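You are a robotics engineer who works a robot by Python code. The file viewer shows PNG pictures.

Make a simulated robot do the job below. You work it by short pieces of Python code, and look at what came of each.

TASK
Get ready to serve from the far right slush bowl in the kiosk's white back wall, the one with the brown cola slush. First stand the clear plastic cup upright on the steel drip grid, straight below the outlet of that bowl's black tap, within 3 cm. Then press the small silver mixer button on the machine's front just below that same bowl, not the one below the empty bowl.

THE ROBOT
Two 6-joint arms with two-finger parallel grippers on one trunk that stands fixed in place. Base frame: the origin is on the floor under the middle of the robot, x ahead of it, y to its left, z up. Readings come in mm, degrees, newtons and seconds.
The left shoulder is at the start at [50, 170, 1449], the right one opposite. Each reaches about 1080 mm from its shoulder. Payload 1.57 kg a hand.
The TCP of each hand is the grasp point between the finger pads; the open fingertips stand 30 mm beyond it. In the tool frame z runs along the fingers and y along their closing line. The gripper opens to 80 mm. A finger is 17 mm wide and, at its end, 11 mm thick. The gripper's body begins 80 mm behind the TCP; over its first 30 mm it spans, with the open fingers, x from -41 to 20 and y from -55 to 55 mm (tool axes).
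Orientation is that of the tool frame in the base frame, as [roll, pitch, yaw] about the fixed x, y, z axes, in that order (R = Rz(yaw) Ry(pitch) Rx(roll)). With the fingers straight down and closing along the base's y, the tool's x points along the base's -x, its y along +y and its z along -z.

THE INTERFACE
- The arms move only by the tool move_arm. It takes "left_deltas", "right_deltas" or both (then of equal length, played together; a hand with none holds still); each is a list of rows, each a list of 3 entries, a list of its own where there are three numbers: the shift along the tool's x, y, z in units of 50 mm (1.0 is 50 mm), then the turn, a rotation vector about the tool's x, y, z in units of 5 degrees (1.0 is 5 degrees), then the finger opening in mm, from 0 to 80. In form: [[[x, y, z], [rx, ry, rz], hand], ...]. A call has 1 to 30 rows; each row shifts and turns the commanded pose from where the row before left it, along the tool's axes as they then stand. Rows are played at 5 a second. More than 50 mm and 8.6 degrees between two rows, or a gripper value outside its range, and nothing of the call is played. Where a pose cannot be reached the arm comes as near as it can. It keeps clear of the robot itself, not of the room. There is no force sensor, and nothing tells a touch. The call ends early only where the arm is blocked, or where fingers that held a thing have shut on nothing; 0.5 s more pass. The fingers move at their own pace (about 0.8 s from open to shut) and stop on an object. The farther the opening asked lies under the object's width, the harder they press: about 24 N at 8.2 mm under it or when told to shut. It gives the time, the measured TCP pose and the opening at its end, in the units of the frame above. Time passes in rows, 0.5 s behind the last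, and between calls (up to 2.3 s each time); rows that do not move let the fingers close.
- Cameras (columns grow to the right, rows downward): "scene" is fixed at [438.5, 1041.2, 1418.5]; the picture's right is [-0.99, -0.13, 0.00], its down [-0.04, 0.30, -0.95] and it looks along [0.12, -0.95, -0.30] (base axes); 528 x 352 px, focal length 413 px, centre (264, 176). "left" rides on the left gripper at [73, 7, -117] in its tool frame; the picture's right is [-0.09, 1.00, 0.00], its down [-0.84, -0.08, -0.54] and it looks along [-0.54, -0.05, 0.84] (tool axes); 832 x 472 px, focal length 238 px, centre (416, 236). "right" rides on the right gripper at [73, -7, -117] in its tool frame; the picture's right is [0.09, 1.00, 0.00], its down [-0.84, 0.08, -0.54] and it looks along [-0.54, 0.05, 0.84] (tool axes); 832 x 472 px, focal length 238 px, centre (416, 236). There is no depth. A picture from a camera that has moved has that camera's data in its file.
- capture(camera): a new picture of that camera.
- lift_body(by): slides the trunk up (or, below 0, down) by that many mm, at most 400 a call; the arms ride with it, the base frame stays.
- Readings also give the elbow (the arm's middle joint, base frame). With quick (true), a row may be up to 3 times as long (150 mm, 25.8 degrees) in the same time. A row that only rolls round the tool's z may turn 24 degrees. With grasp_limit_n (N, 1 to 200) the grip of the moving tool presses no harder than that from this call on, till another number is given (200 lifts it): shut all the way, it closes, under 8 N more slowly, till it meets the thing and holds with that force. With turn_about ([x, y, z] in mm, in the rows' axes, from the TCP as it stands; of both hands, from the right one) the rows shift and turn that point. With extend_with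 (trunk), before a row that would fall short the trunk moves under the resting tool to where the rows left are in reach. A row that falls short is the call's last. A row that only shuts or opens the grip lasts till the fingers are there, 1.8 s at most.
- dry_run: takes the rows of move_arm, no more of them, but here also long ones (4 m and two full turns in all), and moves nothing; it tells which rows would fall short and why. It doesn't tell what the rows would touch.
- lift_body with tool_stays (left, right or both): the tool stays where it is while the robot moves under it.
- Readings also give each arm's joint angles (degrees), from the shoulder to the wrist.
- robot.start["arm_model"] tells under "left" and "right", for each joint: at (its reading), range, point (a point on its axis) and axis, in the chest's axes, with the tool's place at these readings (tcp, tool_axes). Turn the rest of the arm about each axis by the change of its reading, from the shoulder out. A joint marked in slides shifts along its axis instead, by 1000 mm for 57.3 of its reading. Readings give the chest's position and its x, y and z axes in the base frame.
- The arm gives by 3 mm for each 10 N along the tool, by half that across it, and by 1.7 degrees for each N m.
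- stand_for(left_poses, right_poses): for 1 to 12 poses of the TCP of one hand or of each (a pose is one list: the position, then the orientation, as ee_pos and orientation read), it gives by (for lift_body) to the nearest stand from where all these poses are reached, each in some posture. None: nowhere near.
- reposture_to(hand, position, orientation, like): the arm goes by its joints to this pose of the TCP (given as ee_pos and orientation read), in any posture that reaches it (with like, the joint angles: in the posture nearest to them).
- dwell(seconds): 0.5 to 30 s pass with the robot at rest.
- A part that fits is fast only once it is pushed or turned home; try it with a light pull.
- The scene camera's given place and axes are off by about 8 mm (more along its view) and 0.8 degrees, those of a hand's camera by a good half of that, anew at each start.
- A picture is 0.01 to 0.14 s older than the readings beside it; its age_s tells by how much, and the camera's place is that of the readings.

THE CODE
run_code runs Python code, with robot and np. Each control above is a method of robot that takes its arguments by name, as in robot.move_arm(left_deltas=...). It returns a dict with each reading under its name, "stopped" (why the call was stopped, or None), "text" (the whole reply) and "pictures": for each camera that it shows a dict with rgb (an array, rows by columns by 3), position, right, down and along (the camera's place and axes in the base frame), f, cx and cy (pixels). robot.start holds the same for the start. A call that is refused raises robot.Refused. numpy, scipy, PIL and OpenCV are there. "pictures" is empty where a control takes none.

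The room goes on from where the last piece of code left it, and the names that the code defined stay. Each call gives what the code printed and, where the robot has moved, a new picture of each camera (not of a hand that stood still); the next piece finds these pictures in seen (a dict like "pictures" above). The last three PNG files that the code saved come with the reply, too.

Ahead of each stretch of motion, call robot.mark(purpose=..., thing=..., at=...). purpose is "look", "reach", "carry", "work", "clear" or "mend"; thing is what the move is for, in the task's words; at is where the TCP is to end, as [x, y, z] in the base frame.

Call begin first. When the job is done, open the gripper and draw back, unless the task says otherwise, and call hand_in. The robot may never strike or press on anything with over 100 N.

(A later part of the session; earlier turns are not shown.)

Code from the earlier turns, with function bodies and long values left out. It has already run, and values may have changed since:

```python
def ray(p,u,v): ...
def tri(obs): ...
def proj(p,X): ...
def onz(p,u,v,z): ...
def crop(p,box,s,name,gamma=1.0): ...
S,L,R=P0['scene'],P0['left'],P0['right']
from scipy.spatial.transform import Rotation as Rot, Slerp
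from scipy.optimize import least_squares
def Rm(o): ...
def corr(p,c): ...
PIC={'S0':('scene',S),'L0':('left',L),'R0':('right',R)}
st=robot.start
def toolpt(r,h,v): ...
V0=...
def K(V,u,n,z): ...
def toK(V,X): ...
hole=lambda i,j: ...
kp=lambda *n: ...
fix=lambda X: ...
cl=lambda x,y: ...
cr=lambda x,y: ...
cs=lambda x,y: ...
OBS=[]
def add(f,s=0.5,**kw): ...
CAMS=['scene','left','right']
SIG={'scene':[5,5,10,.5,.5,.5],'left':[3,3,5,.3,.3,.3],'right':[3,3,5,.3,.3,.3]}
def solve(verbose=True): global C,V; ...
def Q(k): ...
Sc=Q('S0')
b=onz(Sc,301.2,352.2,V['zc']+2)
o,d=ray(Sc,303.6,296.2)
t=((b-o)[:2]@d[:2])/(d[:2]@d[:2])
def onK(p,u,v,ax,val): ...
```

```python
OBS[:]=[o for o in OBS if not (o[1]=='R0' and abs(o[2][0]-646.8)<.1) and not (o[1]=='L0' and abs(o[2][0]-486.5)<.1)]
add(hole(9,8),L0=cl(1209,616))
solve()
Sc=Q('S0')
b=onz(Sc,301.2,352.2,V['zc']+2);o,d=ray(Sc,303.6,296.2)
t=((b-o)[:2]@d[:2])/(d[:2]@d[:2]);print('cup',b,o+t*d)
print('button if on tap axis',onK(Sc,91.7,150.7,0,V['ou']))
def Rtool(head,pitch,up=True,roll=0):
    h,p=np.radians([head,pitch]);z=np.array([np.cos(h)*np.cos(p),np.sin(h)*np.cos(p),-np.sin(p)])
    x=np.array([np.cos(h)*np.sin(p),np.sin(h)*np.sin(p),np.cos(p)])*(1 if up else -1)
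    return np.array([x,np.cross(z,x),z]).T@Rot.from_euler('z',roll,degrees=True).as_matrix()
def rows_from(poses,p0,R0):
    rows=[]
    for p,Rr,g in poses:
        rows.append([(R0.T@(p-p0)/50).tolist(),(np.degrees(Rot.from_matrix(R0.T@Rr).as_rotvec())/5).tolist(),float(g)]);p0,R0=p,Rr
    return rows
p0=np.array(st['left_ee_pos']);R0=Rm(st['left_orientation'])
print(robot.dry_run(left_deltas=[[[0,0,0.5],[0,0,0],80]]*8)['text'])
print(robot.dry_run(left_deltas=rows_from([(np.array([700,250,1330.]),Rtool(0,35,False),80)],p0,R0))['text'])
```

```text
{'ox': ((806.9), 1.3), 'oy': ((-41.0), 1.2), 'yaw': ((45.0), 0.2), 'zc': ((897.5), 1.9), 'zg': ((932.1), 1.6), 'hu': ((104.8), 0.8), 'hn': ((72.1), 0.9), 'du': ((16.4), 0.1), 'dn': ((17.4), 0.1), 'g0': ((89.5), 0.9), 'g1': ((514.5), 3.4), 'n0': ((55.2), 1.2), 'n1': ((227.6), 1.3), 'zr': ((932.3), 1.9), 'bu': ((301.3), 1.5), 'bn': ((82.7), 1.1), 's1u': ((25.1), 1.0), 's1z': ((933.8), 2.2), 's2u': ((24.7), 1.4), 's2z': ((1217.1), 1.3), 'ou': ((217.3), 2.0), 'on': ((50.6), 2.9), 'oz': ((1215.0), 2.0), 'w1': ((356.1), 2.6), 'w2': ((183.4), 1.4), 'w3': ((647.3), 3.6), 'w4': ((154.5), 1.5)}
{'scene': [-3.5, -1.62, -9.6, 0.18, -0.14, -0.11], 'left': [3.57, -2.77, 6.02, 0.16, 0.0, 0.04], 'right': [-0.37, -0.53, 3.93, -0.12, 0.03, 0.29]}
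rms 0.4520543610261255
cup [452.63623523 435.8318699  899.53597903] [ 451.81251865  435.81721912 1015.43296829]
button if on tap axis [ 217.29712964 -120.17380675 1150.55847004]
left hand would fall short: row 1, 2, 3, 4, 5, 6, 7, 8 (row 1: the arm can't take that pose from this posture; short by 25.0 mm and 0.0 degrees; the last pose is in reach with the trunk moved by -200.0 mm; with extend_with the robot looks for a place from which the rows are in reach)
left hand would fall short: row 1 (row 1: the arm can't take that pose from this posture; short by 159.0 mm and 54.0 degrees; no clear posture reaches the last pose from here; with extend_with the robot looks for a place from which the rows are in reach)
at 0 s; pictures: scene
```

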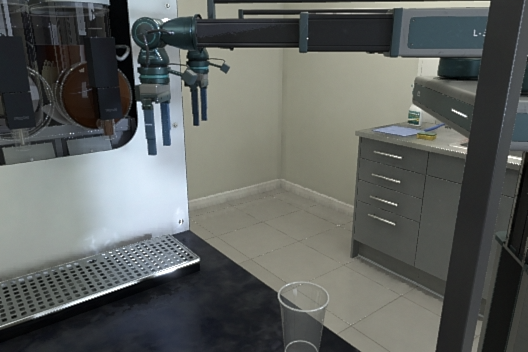

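```python
Lc=Q('L0')
def xy_cross(a,b):
    (o1,d1),(o2,d2)=ray(*a),ray(*b)
    t=np.linalg.solve(np.array([d1[:2],-d2[:2]]).T,(o2-o1)[:2]);return toK(V,o1+t[0]*d1).round(1),toK(V,o2+t[1]*d2).round(1)
for uv in((346,349),(339,349),(331,349)): print(uv,xy_cross((Sc,110.7,143),(Lc,*uv)))
print('other outlet',onK(Sc,22.5,148,1,V['on']),'other button',[onK(Sc,32,159.5,1,n).round(0) for n in(-30,-60,-90,-120)])
print('button',[onK(Sc,91.7,150.7,1,n).round(0) for n in(-30,-60,-90,-120)])
cup=np.array([452.3,435.8])
for uv in((279.8,305),(281.8,325),(283.8,348),(325.3,308),(323,326),(319.8,349),(277.6,295.5),(329.3,298.5)):
    o,d=ray(Sc,*uv);t=((cup-o[:2])@d[:2])/(d[:2]@d[:2]);X=o+t*d;print(uv,'r',np.linalg.norm(X[:2]-cup).round(1),'z',X[2].round(1))
r=[[[0,0,0.5],[0,0,0],80]]*4
print(robot.dry_run(left_deltas=r,right_deltas=r)['text'])
print(robot.dry_run(left_deltas=[[[0,0,0.04],[0,0,0],80]]*8)['text'])
AM=st['arm_model']
def fk(h,q,r):
    m=AM[h];T=np.eye(4)
    for i in range(7):
        dq=q[i]-m['at'][i];ax=np.array(m['axis'][i]);pt=np.array(m['point'][i]);J=np.eye(4)
        if m['slides'][i]: J[:3,3]=ax*dq*1000/57.3
        elif ax.any():
            J[:3,:3]=Rot.from_rotvec(ax*np.radians(dq)).as_matrix();J[:3,3]=pt-J[:3,:3]@pt
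        T=T@J
    Cx=np.array(r['chest axes']).T
    return np.array(r['chest position'])+Cx@(T[:3,:3]@m['tcp']+T[:3,3]),Cx@T[:3,:3]@np.array(m['tool_axes']).T
print(fk('left',st['left_joint angles'],st))
print(fk('left',[0,0,5,5,60,-90,0],st))
```

```text
(346, 349) (array([ 193.7,  -23.6, 1186.3]), array([ 193.7,  -23.6, 1182.8]))
(339, 349) (array([ 190.2,  -35.2, 1183.7]), array([ 190.2,  -35.2, 1178.7]))
(331, 349) (array([ 186. ,  -49.1, 1180.6]), array([ 186. ,  -49.1, 1173.6]))
other outlet [ 398.54861248   50.64490624 1217.5944075 ] other button [array([ 374.,  -30., 1171.]), array([ 370.,  -60., 1164.]), array([ 366.,  -90., 1157.]), array([ 362., -120., 1150.])]
button [array([ 240.,  -30., 1172.]), array([ 233.,  -60., 1165.]), array([ 225.,  -90., 1158.]), array([ 217., -120., 1151.])]
(279.8, 305) r 39.9 z 996.6
(281.8, 325) r 35.9 z 955.7
(283.8, 348) r 31.6 z 907.0
(325.3, 308) r 38.0 z 996.5
(323, 326) r 35.8 z 959.8
(319.8, 349) r 32.3 z 910.9
(277.6, 295.5) r 43.9 z 1015.6
(329.3, 298.5) r 43.9 z 1016.2
left hand would fall short: row 1, 2, 3, 4 (row 1: the arm can't take that pose from this posture; short by 25.0 mm and 0.0 degrees; the last pose is in reach with the trunk moved by -100.0 mm; with extend_with the robot looks for a place from which the rows are in reach)
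right hand would fall short: row 1, 2, 3, 4 (row 1: the arm can't take that pose from this posture; short by 25.0 mm and 0.0 degrees; the last pose is in reach with the trunk moved by -100.0 mm; with extend_with the robot looks for a place from which the rows are in reach)
left hand would fall short: row 2, 4, 6, 8 (row 2: the arm can't take that pose from this posture; short by 4.0 mm and 0.0 degrees; no clear posture reaches the last pose from here; with extend_with the robot looks for a place from which the rows are in reach)
(array([ 793.17775229,  169.20000003, 1229.77906101]), array([[-1.00000474e+00,  1.80000000e-07,  1.86503675e-06],
       [-6.98132253e-08,  1.00000000e+00,  1.00000150e-04],
       [-1.86504373e-06,  1.00000000e-04, -1.00000474e+00]]))
(array([ 625.63794245,  -21.30894215, 1339.76984367]), array([[-1.00000474e+00,  1.80000000e-07,  1.86503675e-06],
       [-1.65008073e-06,  5.00085133e-01, -8.65978958e-01],
       [-8.72058943e-07, -8.65977655e-01, -5.00087506e-01]]))
at 0 s; pictures: scene
```

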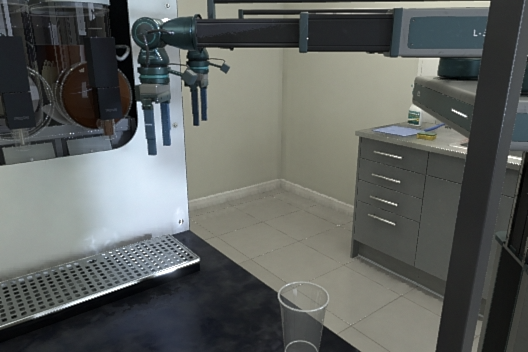

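```python
cur=st
def pose(r=None):
    r=r or cur;return np.array(r['left_ee_pos'],float),Rm(r['left_orientation'])
def wrist(r=None):
    p,Rr=pose(r);return p-220*Rr[:,2]
def ease(n):
    t=np.arange(1,n+1)/n;return 0.35*t+0.65*(3*t**2-2*t**3)
def plan(Wxy,R1,n,g,g0=None,ctrl=None):
    p0,R0=pose();W0=wrist();W1=np.r_[Wxy[:2],W0[2]];sl=Slerp([0,1],Rot.from_matrix([R0,R1]));out=[]
    for s in np.clip(ease(n),0,1):
        W=W0+(W1-W0)*s if ctrl is None else (1-s)**2*W0+2*s*(1-s)*np.r_[ctrl[:2],W0[2]]+s*s*W1
        Rr=sl(s).as_matrix();out.append((W+220*Rr[:,2],Rr,g if g0 is None else g0+(g-g0)*s))
    return rows_from(out,p0,R0),out
def go(rows,**k):
    global cur
    cur=robot.move_arm(left_deltas=rows,**k);print(cur['stopped']);print(cur['text']);return cur
rows,out=plan([685,174],Rtool(20,56,False),7,80)
print([toK(V,p+30*Rr[:,2]).round(0).tolist() for p,Rr,g in out])
t=robot.dry_run(left_deltas=rows)['text'];print(t)
if 'fall short' not in t:
    robot.mark(purpose='reach',thing='clear plastic cup',at=[453,426,950])
    go(rows)
    PIC['L1']=('left',cur['pictures']['left']);PIC['S1']=('scene',cur['pictures']['scene']);r1=cur
```

```text
[[145.0, 159.0, 1198.0], [152.0, 159.0, 1200.0], [162.0, 160.0, 1205.0], [172.0, 164.0, 1213.0], [181.0, 169.0, 1223.0], [188.0, 175.0, 1233.0], [193.0, 179.0, 1240.0]]
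every row is in reach
None
clock: 2.0
left_ee_pos: [800.2, 215.8, 1264.6]
left_orientation: [-179.8, 34.1, -159.9]
left_opening: 79.9
left_joint angles: [0.4, 0.0, 5.6, 7.7, -12.7, -58.0, 23.3]
left_elbow: [583.7, 174.6, 1450.8]
right_ee_pos: [794.1, -170.9, 1227.7]
right_orientation: [-180.0, -0.1, 179.9]
right_opening: 79.9
right_joint angles: [0.0, 0.0, 8.5, 11.1, 0.0, -90.0, 0.0]
right_elbow: [692.0, -171.2, 1449.8]
left joints allow a turn about the tool's z of: [190.0, -150.0]
trunk travel left (down, up): [-954.0, 16.0]
chest position: [3.6, -0.8, 1449.1]
chest axes: [[1.0, 0.0, -0.0017], [0.0, 1.0, 0.0], [0.0017, 0.0, 1.0]]
Traceback (most recent call last):
  File "code8", line 24, in <module>
    PIC['L1']=('left',cur['pictures']['left']);PIC['S1']=('scene',cur['pictures']['scene']);r1=cur
                      ~~~~~~~~~~~~~~~^^^^^^^^
KeyError: 'left'
at 2 s; pictures: scene, left
```

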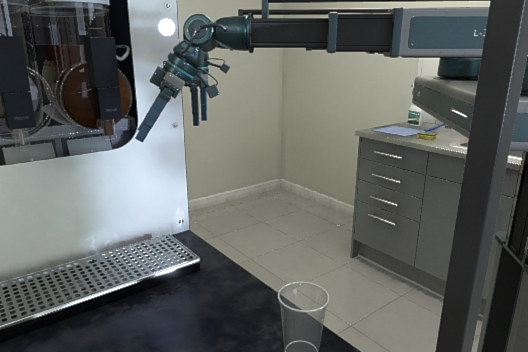

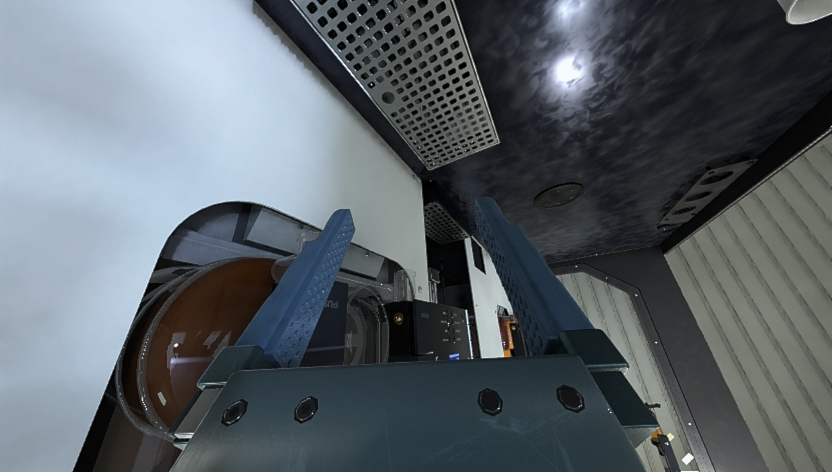

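```python
PIC['L1']=('left',seen['left']);PIC['S1']=('scene',seen['scene']);r1=cur
crop(seen['left'],(220,185,420,305),7,'a.png',0.7)
crop(seen['left'],(290,0,520,190),6,'b.png',0.8)
crop(seen['scene'],(110,90,170,160),14,'c.png',0.8)
for X in(K(V,241,-25,1173),K(V,V['ou'],V['on'],V['oz']),K(V,374,-25,1173),K(V,398.5,50,1217),K(V,V['bu'],V['bn'],V['zg']),hole(10,0)(V),hole(24,8)(V),hole(24,0)(V)): print(proj(Q('L1'),X).round(1))
```

```text
[293.7 227.5]
[314.3 237.8]
[362.  254.1]
[406.4 274.2]
[387.5  97.9]
[370.5  85.3]
[489.9 141.4]
[431.9 164.9]
at 2 s; pictures: a.png, b.png, c.png
```

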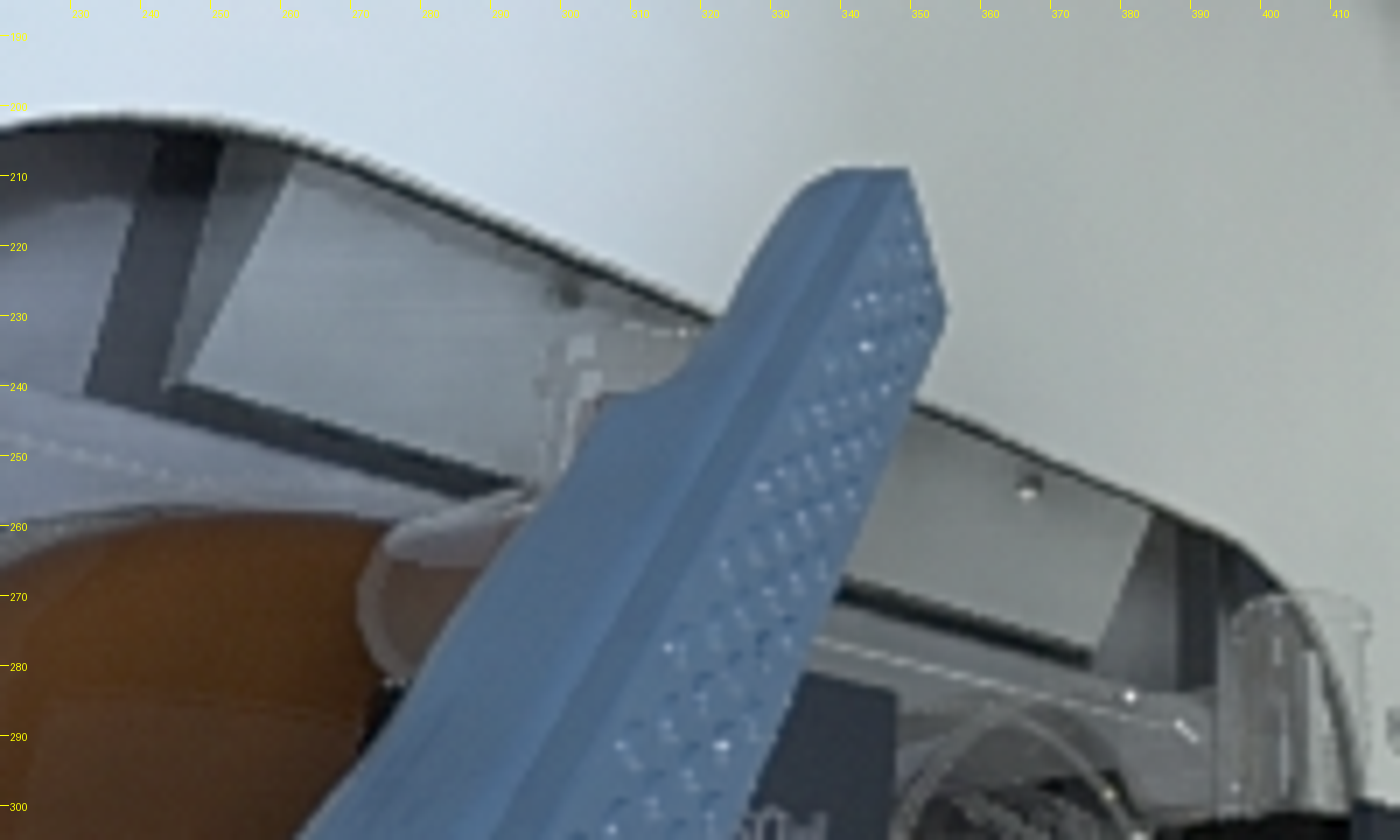

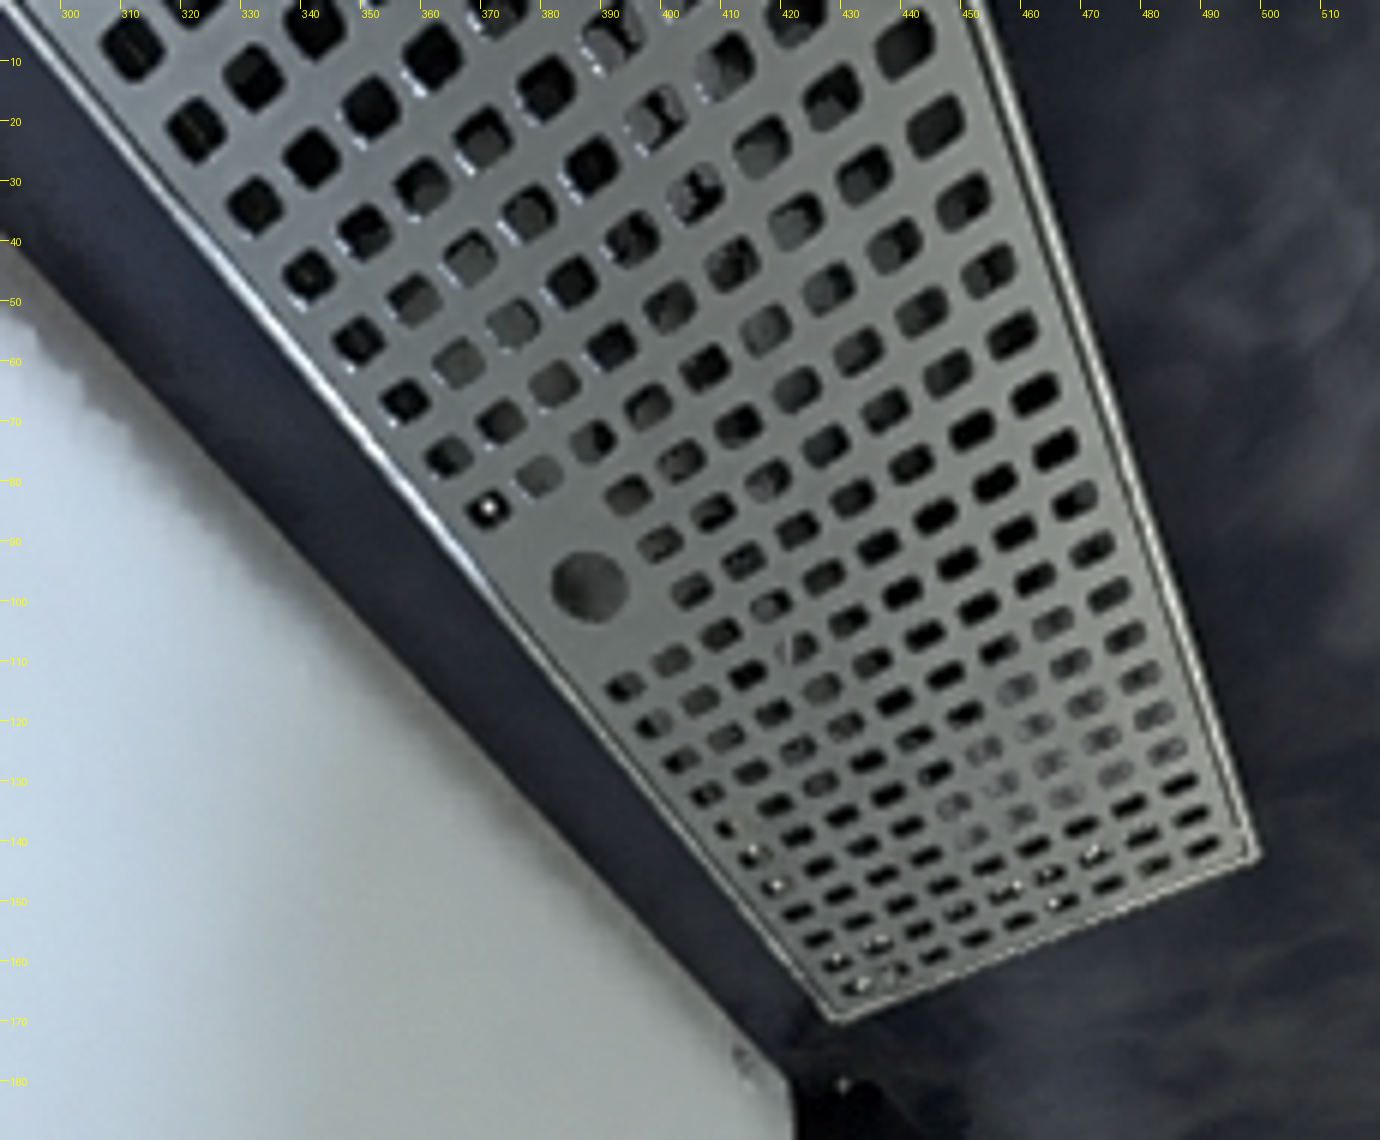

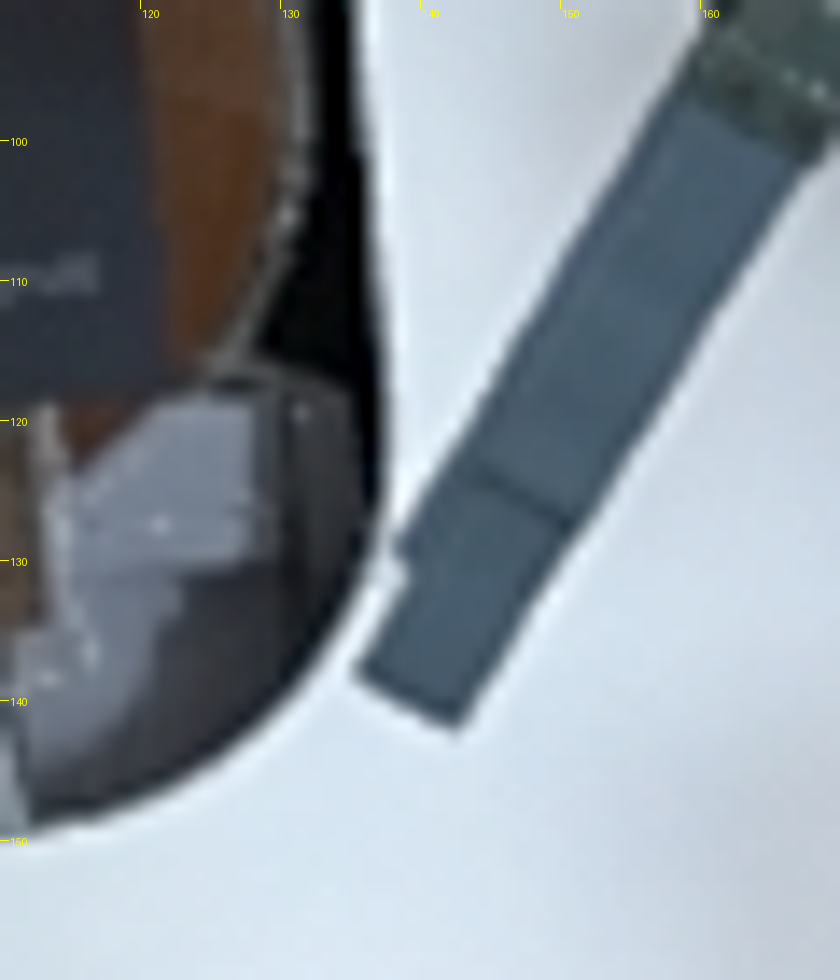

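```python
ca=lambda x,y:(220+x/7,185+y/7); cb=lambda x,y:(290+x/6,y/6)
add(kp('bu','bn','zg'),L1=cb(589,587));add(hole(10,0),L1=cb(488,510));add(hole(3,0),L1=cb(133,48));add(hole(24,8),L1=cb(1203,847));add(hole(24,0),L1=cb(857,985));add(hole(10,8),L1=cb(935,126))
add(kp('g1','n1','zr'),.8,L1=cb(1265,858));add(kp('g1','n0','zr'),.8,L1=cb(835,1027))
V0.update(w5=400,Bu=243,Bn=-15,Bz=1175,Cu=375,o2u=398,pu=194,pn=-20,pz=1205)
add(kp('w5',0,'zc'),.7,L1=cb(500,770))
add(kp('Bu','Bn','Bz'),L1=ca(570,293),S0=(91.7,150.7));add(kp('Cu','Bn','Bz'),L1=ca(1030,487),S0=(32,159.6))
add(kp('o2u','on','oz'),1.0,L1=ca(1302,617),S0=(22.5,148.3));add(kp('ou','on','oz'),1.5,L1=(313.5,238.5))
add(kp('pu','pn','pz'),.8,L1=ca(185,383),S0=(109,135.3))
add(fix(toolpt(r1,'left',[0,46,30])),0.7,S1=(138.8,140.5))
solve()
Sc=Q('S0')
b=onz(Sc,301.2,352.2,V['zc']+2);o,d=ray(Sc,303.6,296.2)
t=((b-o)[:2]@d[:2])/(d[:2]@d[:2]);print('cup',b,o+t*d)
cup=(b[:2]+(o+t*d)[:2])/2
print('white thing',[onz(Q('L1'),815,8,z).round(0) for z in(900,1000)],[onz(Q('L0'),790,10,z).round(0) for z in(900,1000)])
```

```text
{'ox': ((806.6), 1.1), 'oy': ((-41.9), 1.1), 'yaw': ((45.2), 0.1), 'zc': ((897.6), 1.7), 'zg': ((931.8), 1.4), 'hu': ((105.1), 0.7), 'hn': ((72.3), 0.9), 'du': ((16.3), 0.1), 'dn': ((17.3), 0.1), 'g0': ((89.7), 0.9), 'g1': ((513.9), 2.7), 'n0': ((55.0), 1.2), 'n1': ((227.3), 1.2), 'zr': ((932.1), 1.7), 'bu': ((301.4), 1.3), 'bn': ((82.5), 1.0), 's1u': ((24.9), 1.0), 's1z': ((933.8), 2.1), 's2u': ((25.8), 1.2), 's2z': ((1217.5), 1.0), 'ou': ((218.6), 1.6), 'on': ((49.5), 2.0), 'oz': ((1214.7), 1.3), 'w1': ((355.2), 2.4), 'w2': ((183.6), 1.3), 'w3': ((646.6), 3.2), 'w4': ((154.2), 1.5), 'w5': ((362.3), 2.2), 'Bu': ((245.2), 1.3), 'Bn': ((-15.7), 1.6), 'Bz': ((1174.1), 1.1), 'Cu': ((376.6), 1.7), 'o2u': ((398.9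), 2.3), 'pu': ((194.0), 1.6), 'pn': ((-32.7), 3.2), 'pz': ((1204.8), 1.5)}
{'scene': [-4.09, -2.87, -9.01, 0.17, -0.1, -0.31], 'left': [4.02, -2.23, 6.14, 0.32, -0.14, -0.09], 'right': [-0.35, -0.59, 4.48, -0.12, 0.04, 0.11]}
rms 2.207451499342101
  big L1 [445.8  21. ] [ 4.4 12. ]
cup [451.7964496  433.72667824 899.61684056] [ 451.37614136  433.71999834 1015.73046098]
white thing [array([700., 813., 900.]), array([ 696.,  662., 1000.])] [array([684., 689., 900.]), array([ 692.,  573., 1000.])]
at 2 s; pictures: none, as the robot has not moved
```

```python
OBS[:]=[o for o in OBS if not (o[1]=='L1' and abs(o[2][0]-445.83)<.1)]
add(hole(9,8),L1=cb(935,126));solve()
Sc=Q('S0')
b=onz(Sc,301.2,352.2,V['zc']+2);o,d=ray(Sc,303.6,296.2)
t=((b-o)[:2]@d[:2])/(d[:2]@d[:2]);cup=(b[:2]+(o+t*d)[:2])/2;print(cup)
Rg=Rtool(95,36,False);hd=np.array([np.cos(np.radians(95)),np.sin(np.radians(95)),0])
Wg=np.r_[cup,943]-228*Rg[:,2];Wpre=Wg-80*hd;print(Wg,Wpre)
rows,out=plan(Wpre,Rg,13,80)
t=robot.dry_run(left_deltas=rows)['text'];print(t)
if 'fall short' not in t:
    robot.mark(purpose='reach',thing='clear plastic cup',at=(Wg+220*Rg[:,2]).round(0).tolist())
    go(rows);print(wrist())
```

```text
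{'ox': ((806.9), 1.1), 'oy': ((-41.5), 1.1), 'yaw': ((45.2), 0.1), 'zc': ((897.5), 1.7), 'zg': ((931.8), 1.4), 'hu': ((105.1), 0.7), 'hn': ((72.4), 0.9), 'du': ((16.4), 0.1), 'dn': ((17.4), 0.1), 'g0': ((89.7), 0.8), 'g1': ((514.7), 2.7), 'n0': ((55.1), 1.2), 'n1': ((227.7), 1.2), 'zr': ((932.0), 1.7), 'bu': ((301.6), 1.3), 'bn': ((82.7), 1.0), 's1u': ((25.0), 1.0), 's1z': ((933.8), 2.1), 's2u': ((25.3), 1.2), 's2z': ((1217.6), 1.0), 'ou': ((218.3), 1.6), 'on': ((49.5), 1.9), 'oz': ((1215.0), 1.3), 'w1': ((356.1), 2.4), 'w2': ((183.6), 1.3), 'w3': ((647.2), 3.2), 'w4': ((154.5), 1.5), 'w5': ((362.7), 2.2), 'Bu': ((245.0), 1.3), 'Bn': ((-15.6), 1.6), 'Bz': ((1174.3), 1.1), 'Cu': ((376.7), 1.7), 'o2u': ((399.0), 2.3), 'pu': ((193.8), 1.6), 'pn': ((-32.9), 3.2), 'pz': ((1204.9), 1.5)}
{'scene': [-3.19, -2.91, -10.0, 0.16, -0.15, -0.28], 'left': [3.6, -2.56, 5.51, 0.24, 0.01, -0.14], 'right': [-0.49, -0.6, 4.16, -0.16, 0.09, 0.13]}
rms 0.47813749800273914
[451.2401811  434.31113357]
[ 467.31656987  250.55716914 1077.01503752] [ 474.28902929  170.86159329 1077.01503752]
every row is in reach
None
clock: 5.8
left_ee_pos: [457.7, 346.3, 1319.3]
left_orientation: [179.5, 54.3, -85.5]
left_opening: 79.9
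left_joint angles: [-0.1, 0.0, 0.1, 1.2, -54.2, -94.2, 92.8]
left_elbow: [371.8, 168.6, 1452.7]
right_ee_pos: [794.0, -170.9, 1228.0]
right_orientation: [-180.0, -0.1, 179.9]
right_opening: 79.9
right_joint angles: [0.0, 0.0, 8.5, 11.1, 0.0, -90.0, 0.0]
right_elbow: [690.8, -169.4, 1448.2]
left joints allow a turn about the tool's z of: [260.0, -80.0]
trunk travel left (down, up): [-954.0, 16.0]
chest position: [2.2, -0.1, 1447.7]
chest axes: [[1.0, 0.0, -0.0013], [0.0, 1.0, -0.0001], [0.0013, 0.0001, 1.0]]
[ 473.63076047  168.34977876 1447.67417822]
at 6 s; pictures: scene, left
```

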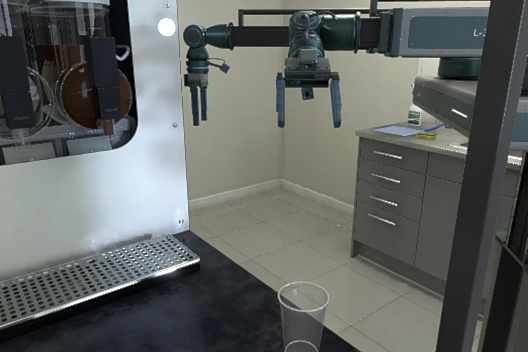

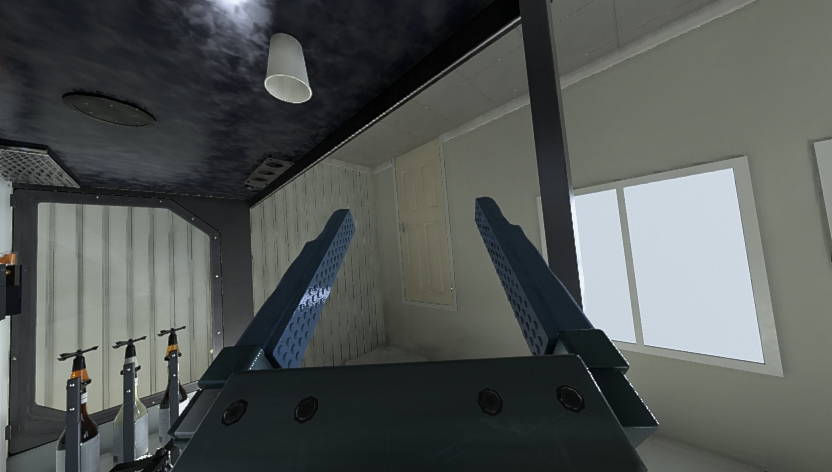

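```python
PIC['L2']=('left',seen['left']);PIC['S2']=('scene',seen['scene']);r2=cur
crop(seen['scene'],(265,70,355,140),12,'a.png',0.8)
def lift(by,**k):
    global cur
    cur=robot.lift_body(by=float(by),**k);print(cur['stopped']);print(cur['text']);return cur
robot.mark(purpose='reach',thing='clear plastic cup',at=(Wg+220*Rg[:,2]).round(0).tolist())
lift(-371)
```

```text
None
clock: 10.3
left_ee_pos: [458.5, 346.7, 948.4]
left_orientation: [179.6, 54.4, -85.5]
left_opening: 79.9
left_joint angles: [-0.2, 0.0, 0.1, 1.1, -54.3, -94.2, 92.8]
left_elbow: [373.3, 169.6, 1078.6]
right_ee_pos: [793.2, -169.0, 856.9]
right_orientation: [-180.0, -0.1, 179.9]
right_opening: 79.9
right_joint angles: [0.0, 0.0, 8.5, 11.1, 0.0, -90.0, 0.0]
right_elbow: [691.5, -172.6, 1078.9]
trunk travel left (down, up): [-583.0, 387.0]
chest position: [2.1, -0.6, 1076.2]
chest axes: [[1.0, 0.0, -0.0014], [0.0, 1.0, 0.0], [0.0014, 0.0, 1.0]]
at 10 s; pictures: scene, right, left, a.png
```

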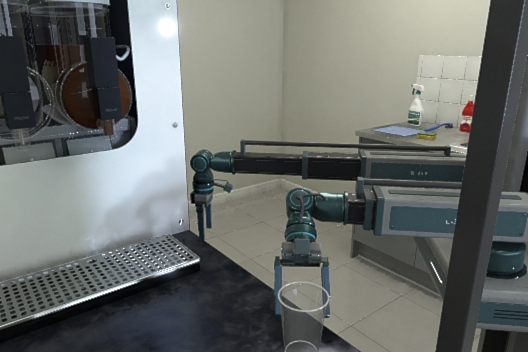

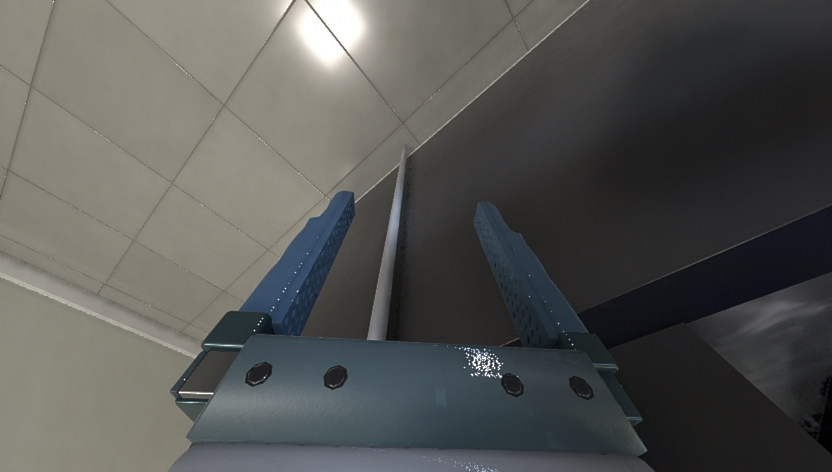

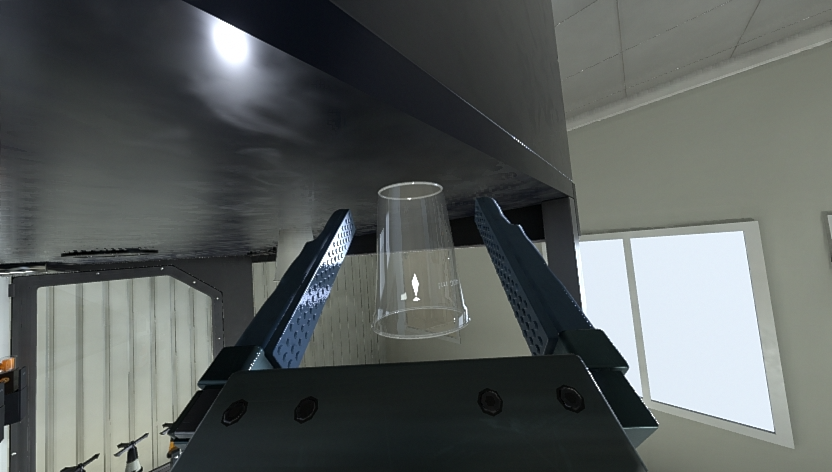

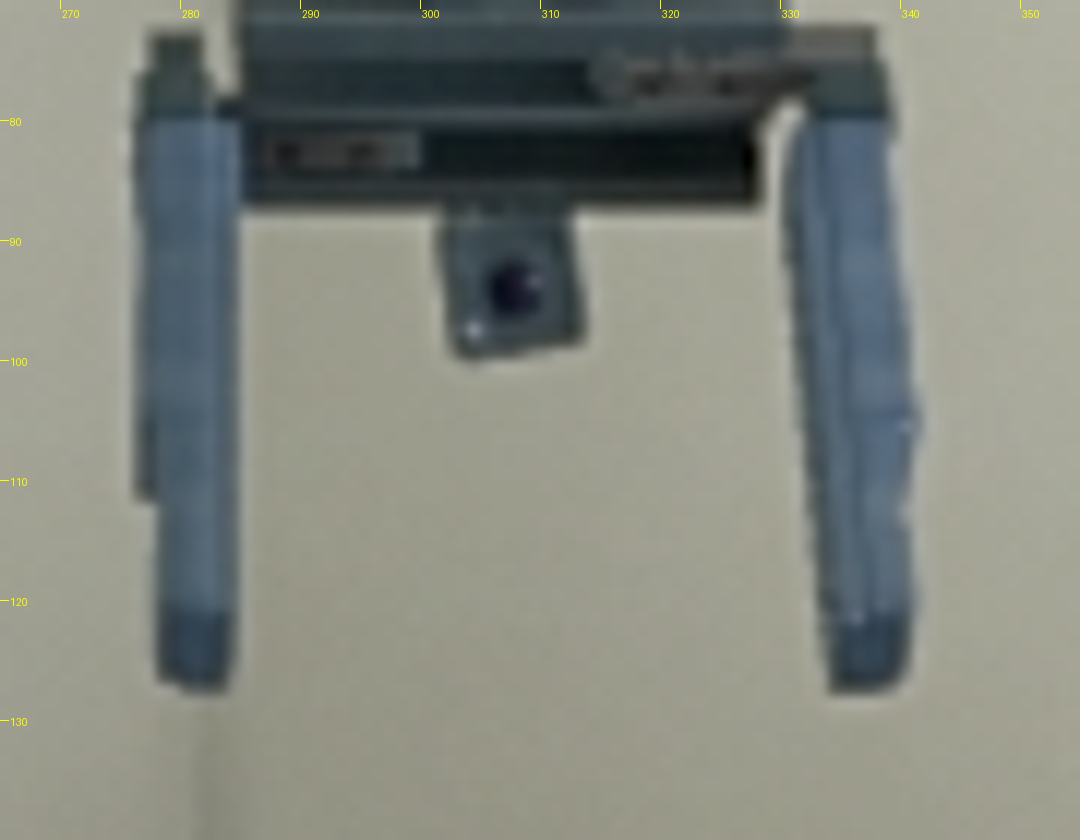

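```python
PIC['L3']=('left',seen['left']);PIC['S3']=('scene',seen['scene']);r3=cur
crop(seen['left'],(325,170,510,350),7,'a.png',0.8)
crop(seen['scene'],(260,245,345,352),11,'b.png',0.7)
```

```text
at 10 s; pictures: a.png, b.png
```

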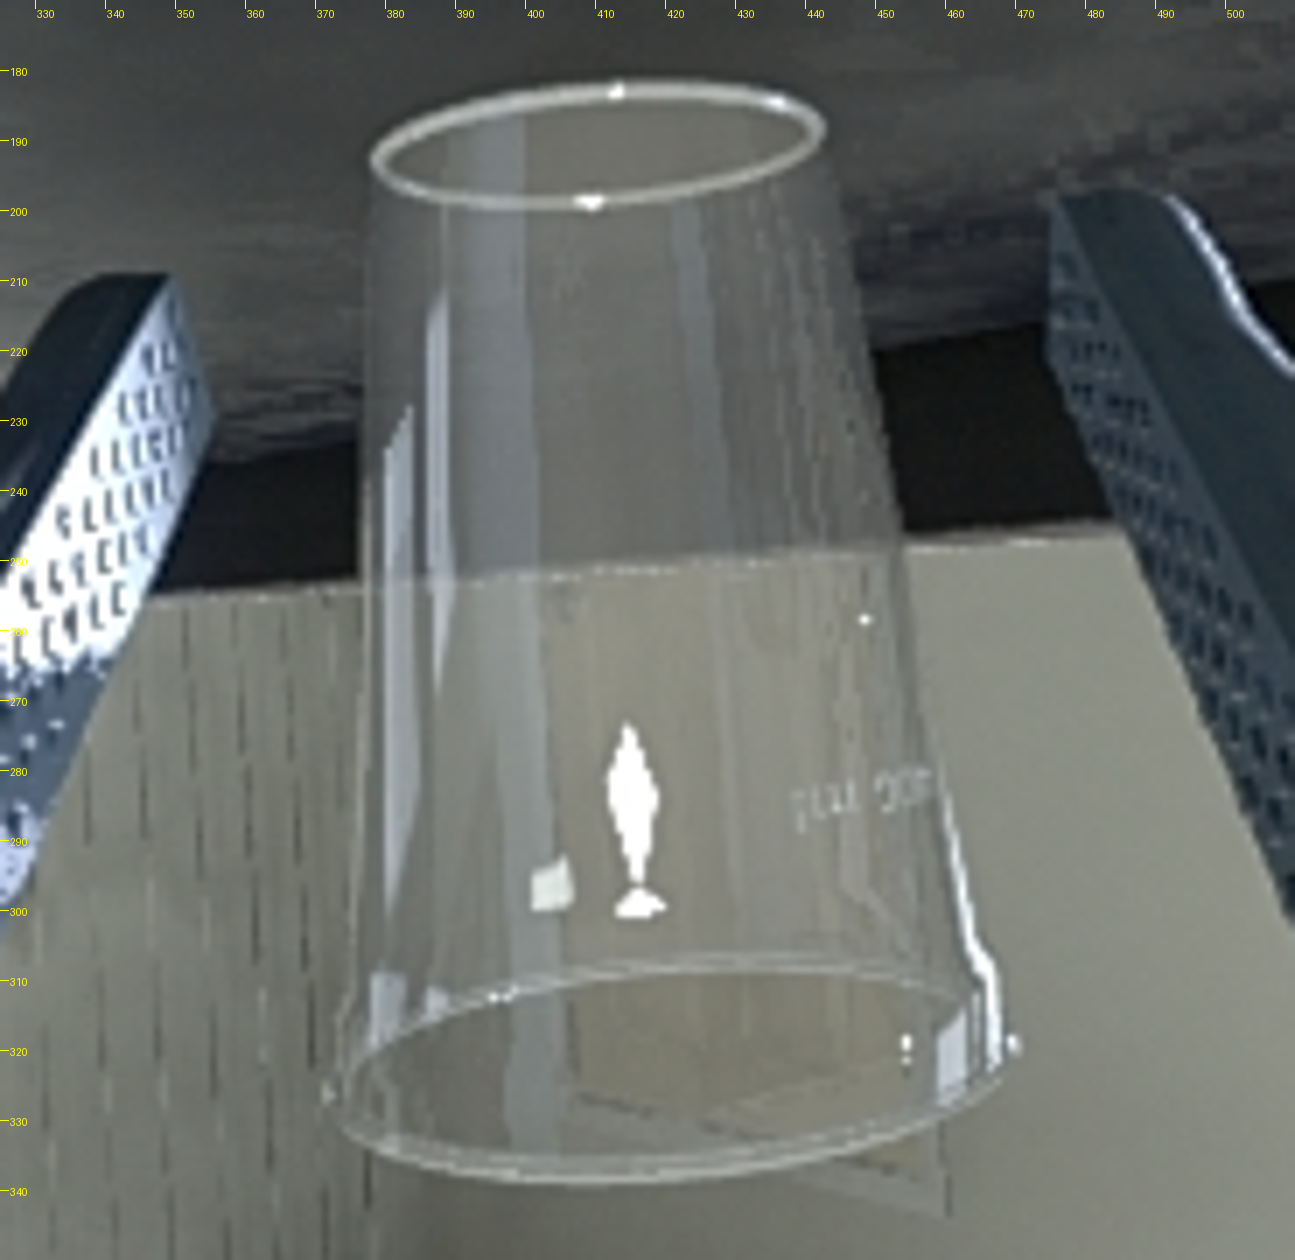

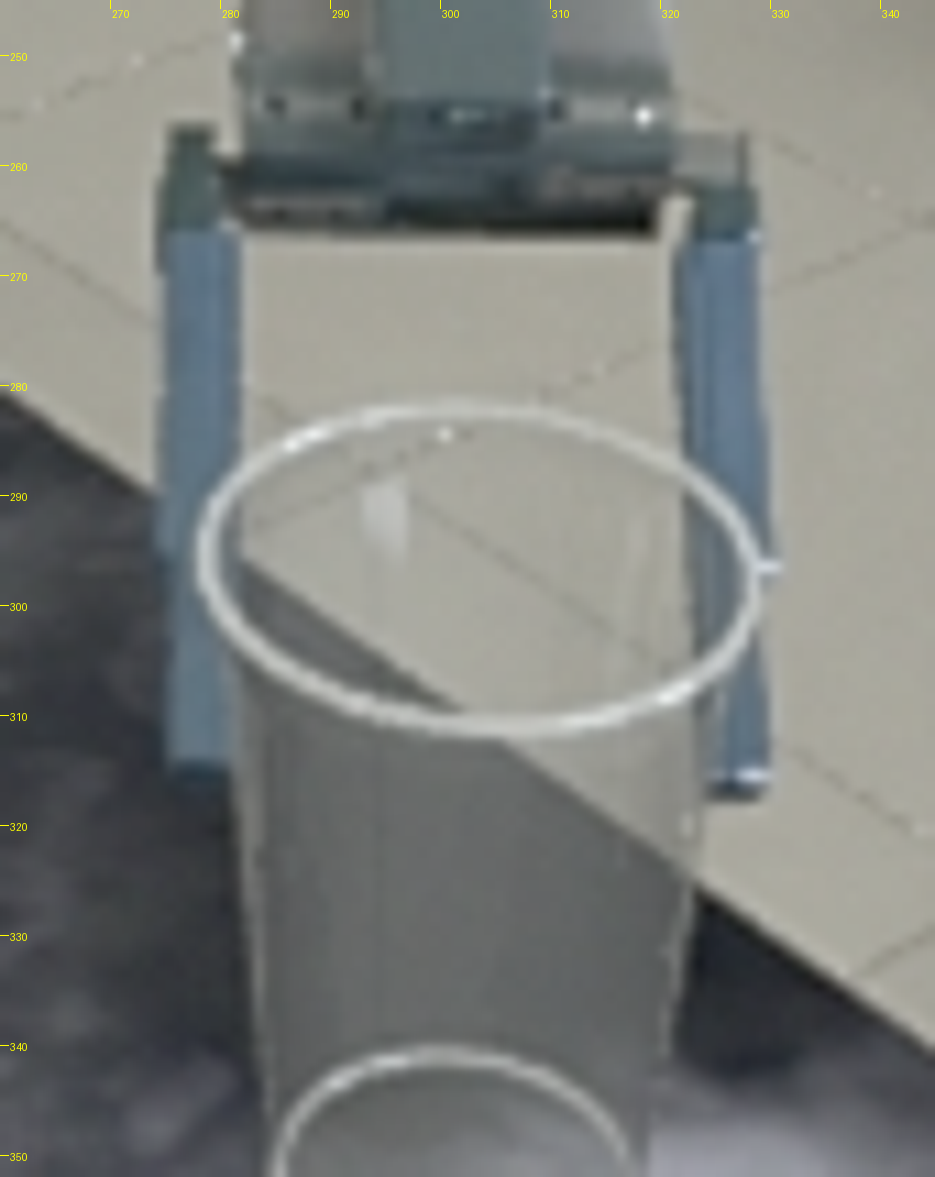

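```python
ca=lambda x,y:(325+x/7,170+y/7); cb=lambda x,y:(260+x/11,245+y/11); cc=lambda x,y:(265+x/12,70+y/12)
V0.update(cx=451.2,cy=434.3,rb=29,zb=900,rt=42.5,zt=1015.5)
NA=[0]
def ring(k,uvs,cx,cy,r,z,s=0.5):
    for uv in uvs:
        nm=f'_a{NA[0]}';NA[0]+=1
        f=lambda V,nm=nm:np.array([V[cx]+V[r]*np.cos(V[nm]),V[cy]+V[r]*np.sin(V[nm]),V[z]])
        A=np.linspace(0,6.28,120);V0[nm]=A[np.argmin([np.linalg.norm(proj(Q(k),f({**V0,nm:a}))-uv) for a in A])]
        add(f,s,**{k:uv})
ring('L3',[ca(*p) for p in((376,161),(616,92),(821,128),(590,202),(775,101),(480,112),(470,201),(740,178))],'cx','cy','rb','zb')
ring('L3',[ca(*p) for p in((333,1098),(1012,1047),(750,960),(500,996),(600,1175),(850,1138))],'cx','cy','rt','zt',1.0)
ring('S3',[cb(*p) for p in((277,1165),(440,1056),(631,1165),(330,1090),(560,1088))],'cx','cy','rb','zb')
ring('S3',[cb(*p) for p in((207,552),(756,585),(460,408),(505,727),(305,438),(670,697),(290,665),(670,465))],'cx','cy','rt','zt')
for r,k,f,pts in((r2,'S2',cc,((195,652),(870,657))),(r3,'S3',cb,((198,775),(737,787)))):
    add(fix(toolpt(r,'left',[0,-45.5,30])),0.6,**{k:f(*pts[0])});add(fix(toolpt(r,'left',[0,45.5,30])),0.6,**{k:f(*pts[1])})
def show():
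    solve(False);print({k:round(float(v),1) for k,v in V.items() if k[0] not in '_w'});print({c:C[c].round(2).tolist() for c in C})
    E=[(k,uv,(proj(Q(k),f(V))-uv),s) for f,k,uv,s in OBS];print('rms',np.sqrt(np.mean([(e/s)**2 for k,uv,e,s in E])))
    for k,uv,e,s in E:
        if abs(e/s).max()>1.8: print('  big',k,uv.round(1),e.round(1))
show()
p,Rr=pose();print('cup in tool',Rr.T@(np.array([V['cx'],V['cy'],943])-p))
cup=np.array([V['cx'],V['cy']])
for uv in(ca(358,450),ca(884,410)):
    o,d=ray(Q('L3'),*uv);t=((cup-o[:2])@d[:2])/(d[:2]@d[:2]);X=o+t*d;print('r',np.linalg.norm(X[:2]-cup).round(1),'z',X[2].round(1))
```

```text
{'ox': 806.9, 'oy': -41.4, 'yaw': 45.2, 'zc': 898.4, 'zg': 932.9, 'hu': 104.9, 'hn': 72.3, 'du': 16.3, 'dn': 17.3, 'g0': 89.5, 'g1': 513.6, 'n0': 55.1, 'n1': 227.2, 'zr': 933.1, 'bu': 300.9, 'bn': 82.6, 's1u': 24.9, 's1z': 934.5, 's2u': 25.1, 's2z': 1217.7, 'ou': 217.7, 'on': 49.7, 'oz': 1215.4, 'Bu': 244.3, 'Bn': -15.1, 'Bz': 1174.8, 'Cu': 375.5, 'o2u': 397.8, 'pu': 193.3, 'pn': -32.4, 'pz': 1205.2, 'cx': 453.0, 'cy': 433.7, 'rb': 29.3, 'zb': 901.2, 'rt': 42.5, 'zt': 1018.1}
{'scene': [-6.82, -5.45, -6.69, 0.04, -0.01, -0.28], 'left': [3.49, -2.65, 5.67, 0.21, -0.02, -0.14], 'right': [-0.44, -0.58, 4.27, -0.16, 0.11, 0.17]}
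rms 0.47249824897090675
  big S3 [327.  316.5] [-1.5  0.4]
cup in tool [-46.35794076  -1.86445971  74.01726448]
r 34.2 z 938.3
r 34.2 z 938.4
at 10 s; pictures: none, as the robot has not moved
```

```python
p,Rr=pose()
Wg=np.r_[cup,943]-228*Rg[:,2]
rows,out=plan(Wg,Rg,6,80)
t=robot.dry_run(left_deltas=rows)['text'];print(t,out[-1][0])
if 'fall short' not in t:
    robot.mark(purpose='reach',thing='clear plastic cup',at=out[-1][0].round(0).tolist())
    go(rows)
    p,Rr=pose();e=Rr.T@(np.r_[cup,943]-p);print('cup in tool',e)
    if abs(e[1])<2.5 and cur['stopped'] is None:
        go([[[0,0,0],[0,0,0],0]],grasp_limit_n=6)
```

```text
every row is in reach [453.56765313 427.2681208  947.15117703]
None
clock: 12.1
left_ee_pos: [452.0, 428.0, 947.2]
left_orientation: [-179.9, 53.9, -85.0]
left_opening: 79.9
left_joint angles: [11.1, 0.0, 0.2, 1.2, -53.8, -85.1, 86.5]
left_elbow: [365.9, 233.0, 1078.8]
right_ee_pos: [793.2, -169.0, 857.4]
right_orientation: [-180.0, -0.1, 179.9]
right_opening: 79.9
right_joint angles: [0.0, 0.0, 8.5, 11.1, 0.0, -90.0, 0.0]
right_elbow: [691.5, -172.6, 1078.9]
left joints allow a turn about the tool's z of: [250.0, -80.0]
trunk travel left (down, up): [-583.0, 387.0]
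chest position: [2.0, -0.4, 1076.6]
chest axes: [[1.0, 0.0, -0.0013], [0.0, 1.0, -0.0001], [0.0013, 0.0001, 1.0]]
cup in tool [ 0.0902801  -1.48567274  7.00715238]
None
clock: 13.5
left_ee_pos: [451.8, 428.0, 947.1]
left_orientation: [-179.9, 53.9, -85.0]
left_opening: 68.5
left_joint angles: [11.1, 0.0, 0.2, 1.2, -53.7, -85.0, 86.5]
left_elbow: [365.9, 233.0, 1078.8]
right_ee_pos: [793.2, -169.0, 857.4]
right_orientation: [-180.0, -0.1, 179.9]
right_opening: 79.9
right_joint angles: [0.0, 0.0, 8.5, 11.1, 0.0, -90.0, 0.0]
right_elbow: [691.5, -172.6, 1078.9]
left joints allow a turn about the tool's z of: [250.0, -80.0]
trunk travel left (down, up): [-583.0, 387.0]
chest position: [1.9, -0.5, 1076.6]
chest axes: [[1.0, 0.0, -0.0012], [0.0, 1.0, -0.0001], [0.0012, 0.0001, 1.0]]
at 14 s; pictures: scene, left
```

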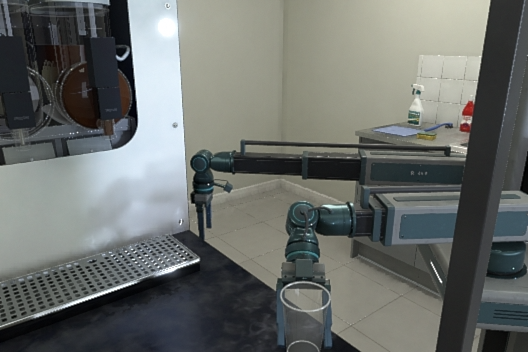

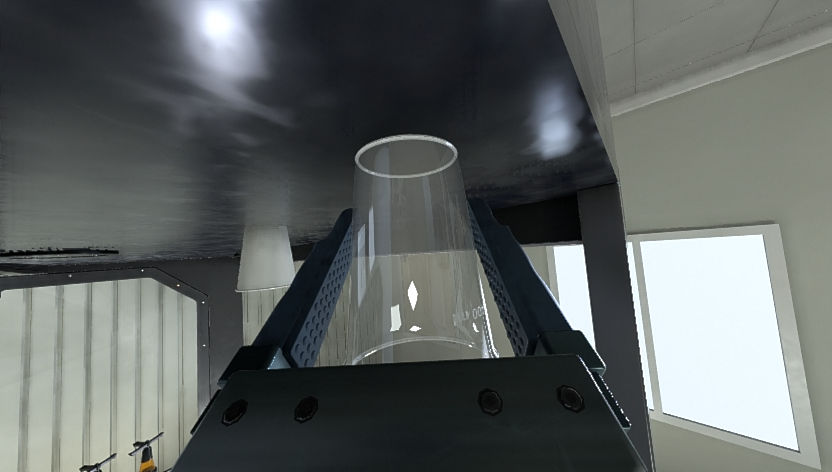

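```python
PIC['L4']=('left',seen['left']);PIC['S4']=('scene',seen['scene']);r4=cur
Rp=Rtool(-40,36,False)
tgt=K(V,V['ou'],71,943+V['zg']-V['zc']);Wp=tgt-227*Rp[:,2];print(tgt,Wp)
robot.mark(purpose='carry',thing='clear plastic cup',at=(Wp+220*Rp[:,2]).round(0).tolist())
lift(60)
rows,out=plan(Wp,Rp,23,0)
print([toK(V,p).round(0).tolist() for p,Rr,g in out[::2]])
t=robot.dry_run(left_deltas=rows)['text'];print(t)
if 'fall short' not in t and cur['left_opening']>66:
    go(rows)
    p,Rr=pose();print(toK(V,p+7*Rr[:,2]))
```

```text
[909.958042   163.1439926  977.51781324] [ 769.27638714  281.1899173  1110.94506551]
None
clock: 14.8
left_ee_pos: [452.1, 428.4, 1007.5]
left_orientation: [-179.9, 53.9, -85.0]
left_opening: 66.8
left_joint angles: [11.1, 0.0, 0.2, 1.2, -53.8, -85.1, 86.5]
left_elbow: [368.8, 231.1, 1136.6]
right_ee_pos: [794.3, -170.9, 916.7]
right_orientation: [-180.0, -0.1, 179.9]
right_opening: 79.9
right_joint angles: [0.0, 0.0, 8.5, 11.1, 0.0, -90.0, 0.0]
right_elbow: [694.8, -167.8, 1135.9]
trunk travel left (down, up): [-643.0, 327.0]
chest position: [1.4, 0.0, 1137.7]
chest axes: [[1.0, 0.0, -0.0014], [0.0, 1.0, -0.0002], [0.0014, 0.0002, 1.0]]
[[94.0, 574.0, 1008.0], [123.0, 545.0, 1008.0], [160.0, 503.0, 1008.0], [198.0, 447.0, 1008.0], [230.0, 383.0, 1008.0], [251.0, 313.0, 1008.0], [260.0, 247.0, 1008.0], [259.0, 188.0, 1008.0], [249.0, 142.0, 1008.0], [237.0, 109.0, 1008.0], [225.0, 88.0, 1008.0], [217.0, 77.0, 1008.0]]
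every row is in reach
None
clock: 19.8
left_ee_pos: [905.6, 168.0, 1006.0]
left_orientation: [179.9, 54.2, 140.1]
left_opening: 66.9
left_joint angles: [8.9, 0.0, 8.9, 9.7, 46.1, -57.6, -62.9]
left_elbow: [666.5, 268.2, 1134.9]
right_ee_pos: [794.2, -170.9, 916.4]
right_orientation: [-180.0, -0.1, 179.9]
right_opening: 79.9
right_joint angles: [0.0, 0.0, 8.5, 11.1, 0.0, -90.0, 0.0]
right_elbow: [692.3, -167.2, 1138.7]
left joints allow a turn about the tool's z of: [110.0, -230.0]
trunk travel left (down, up): [-643.0, 327.0]
chest position: [1.8, 0.0, 1137.7]
chest axes: [[1.0, 0.0, -0.0018], [0.0, 1.0, -0.0002], [0.0018, 0.0002, 1.0]]
[ 218.5812413    71.85850133 1001.90530251]
at 20 s; pictures: scene, right, left
```

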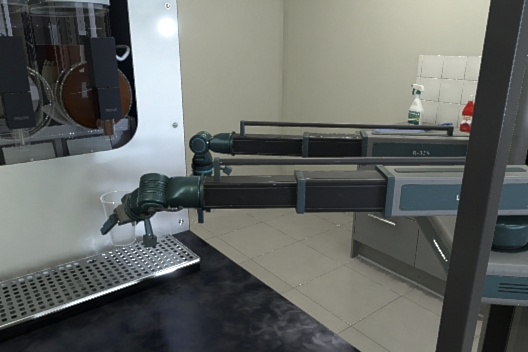

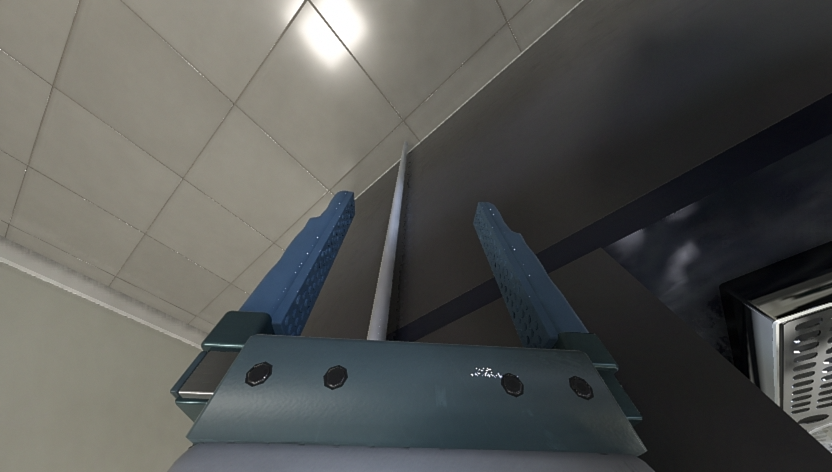

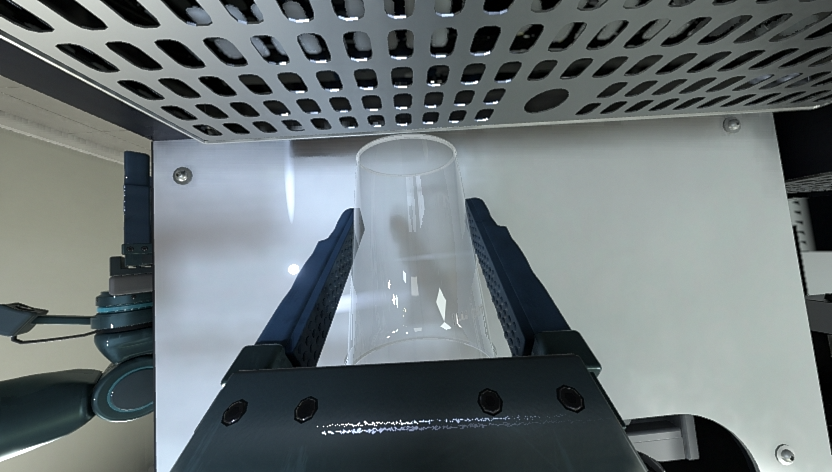

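```python
PIC['L5']=('left',seen['left']);PIC['S5']=('scene',seen['scene']);r5=cur
crop(seen['left'],(330,50,590,190),6,'a.png',1.0)
crop(seen['left'],(140,80,320,200),8,'b.png',1.0)
crop(seen['scene'],(85,175,175,275),11,'c.png',1.3)
for n,X in(('h00',hole(0,0)(V)),('h7,0',hole(7,0)(V)),('h7,2',hole(7,2)(V)),('h10,0',hole(10,0)(V)),('big',K(V,V['bu'],V['bn'],V['zg'])),('s1',K(V,V['s1u'],2,V['s1z'])),('corner',K(V,0,0,V['zc'])),('gc',K(V,V['g0'],V['n0'],V['zr']))): print(n,proj(Q('L5'),X).round(1))
```

```text
h00 [206.5 128.6]
h7,0 [403.2 118. ]
h7,2 [401.6  75.5]
h10,0 [484.1 113.7]
big [546.5 100.3]
s1 [180.  177.3]
corner [152.3 139.3]
gc [204.5 143.8]
at 20 s; pictures: a.png, b.png, c.png
```

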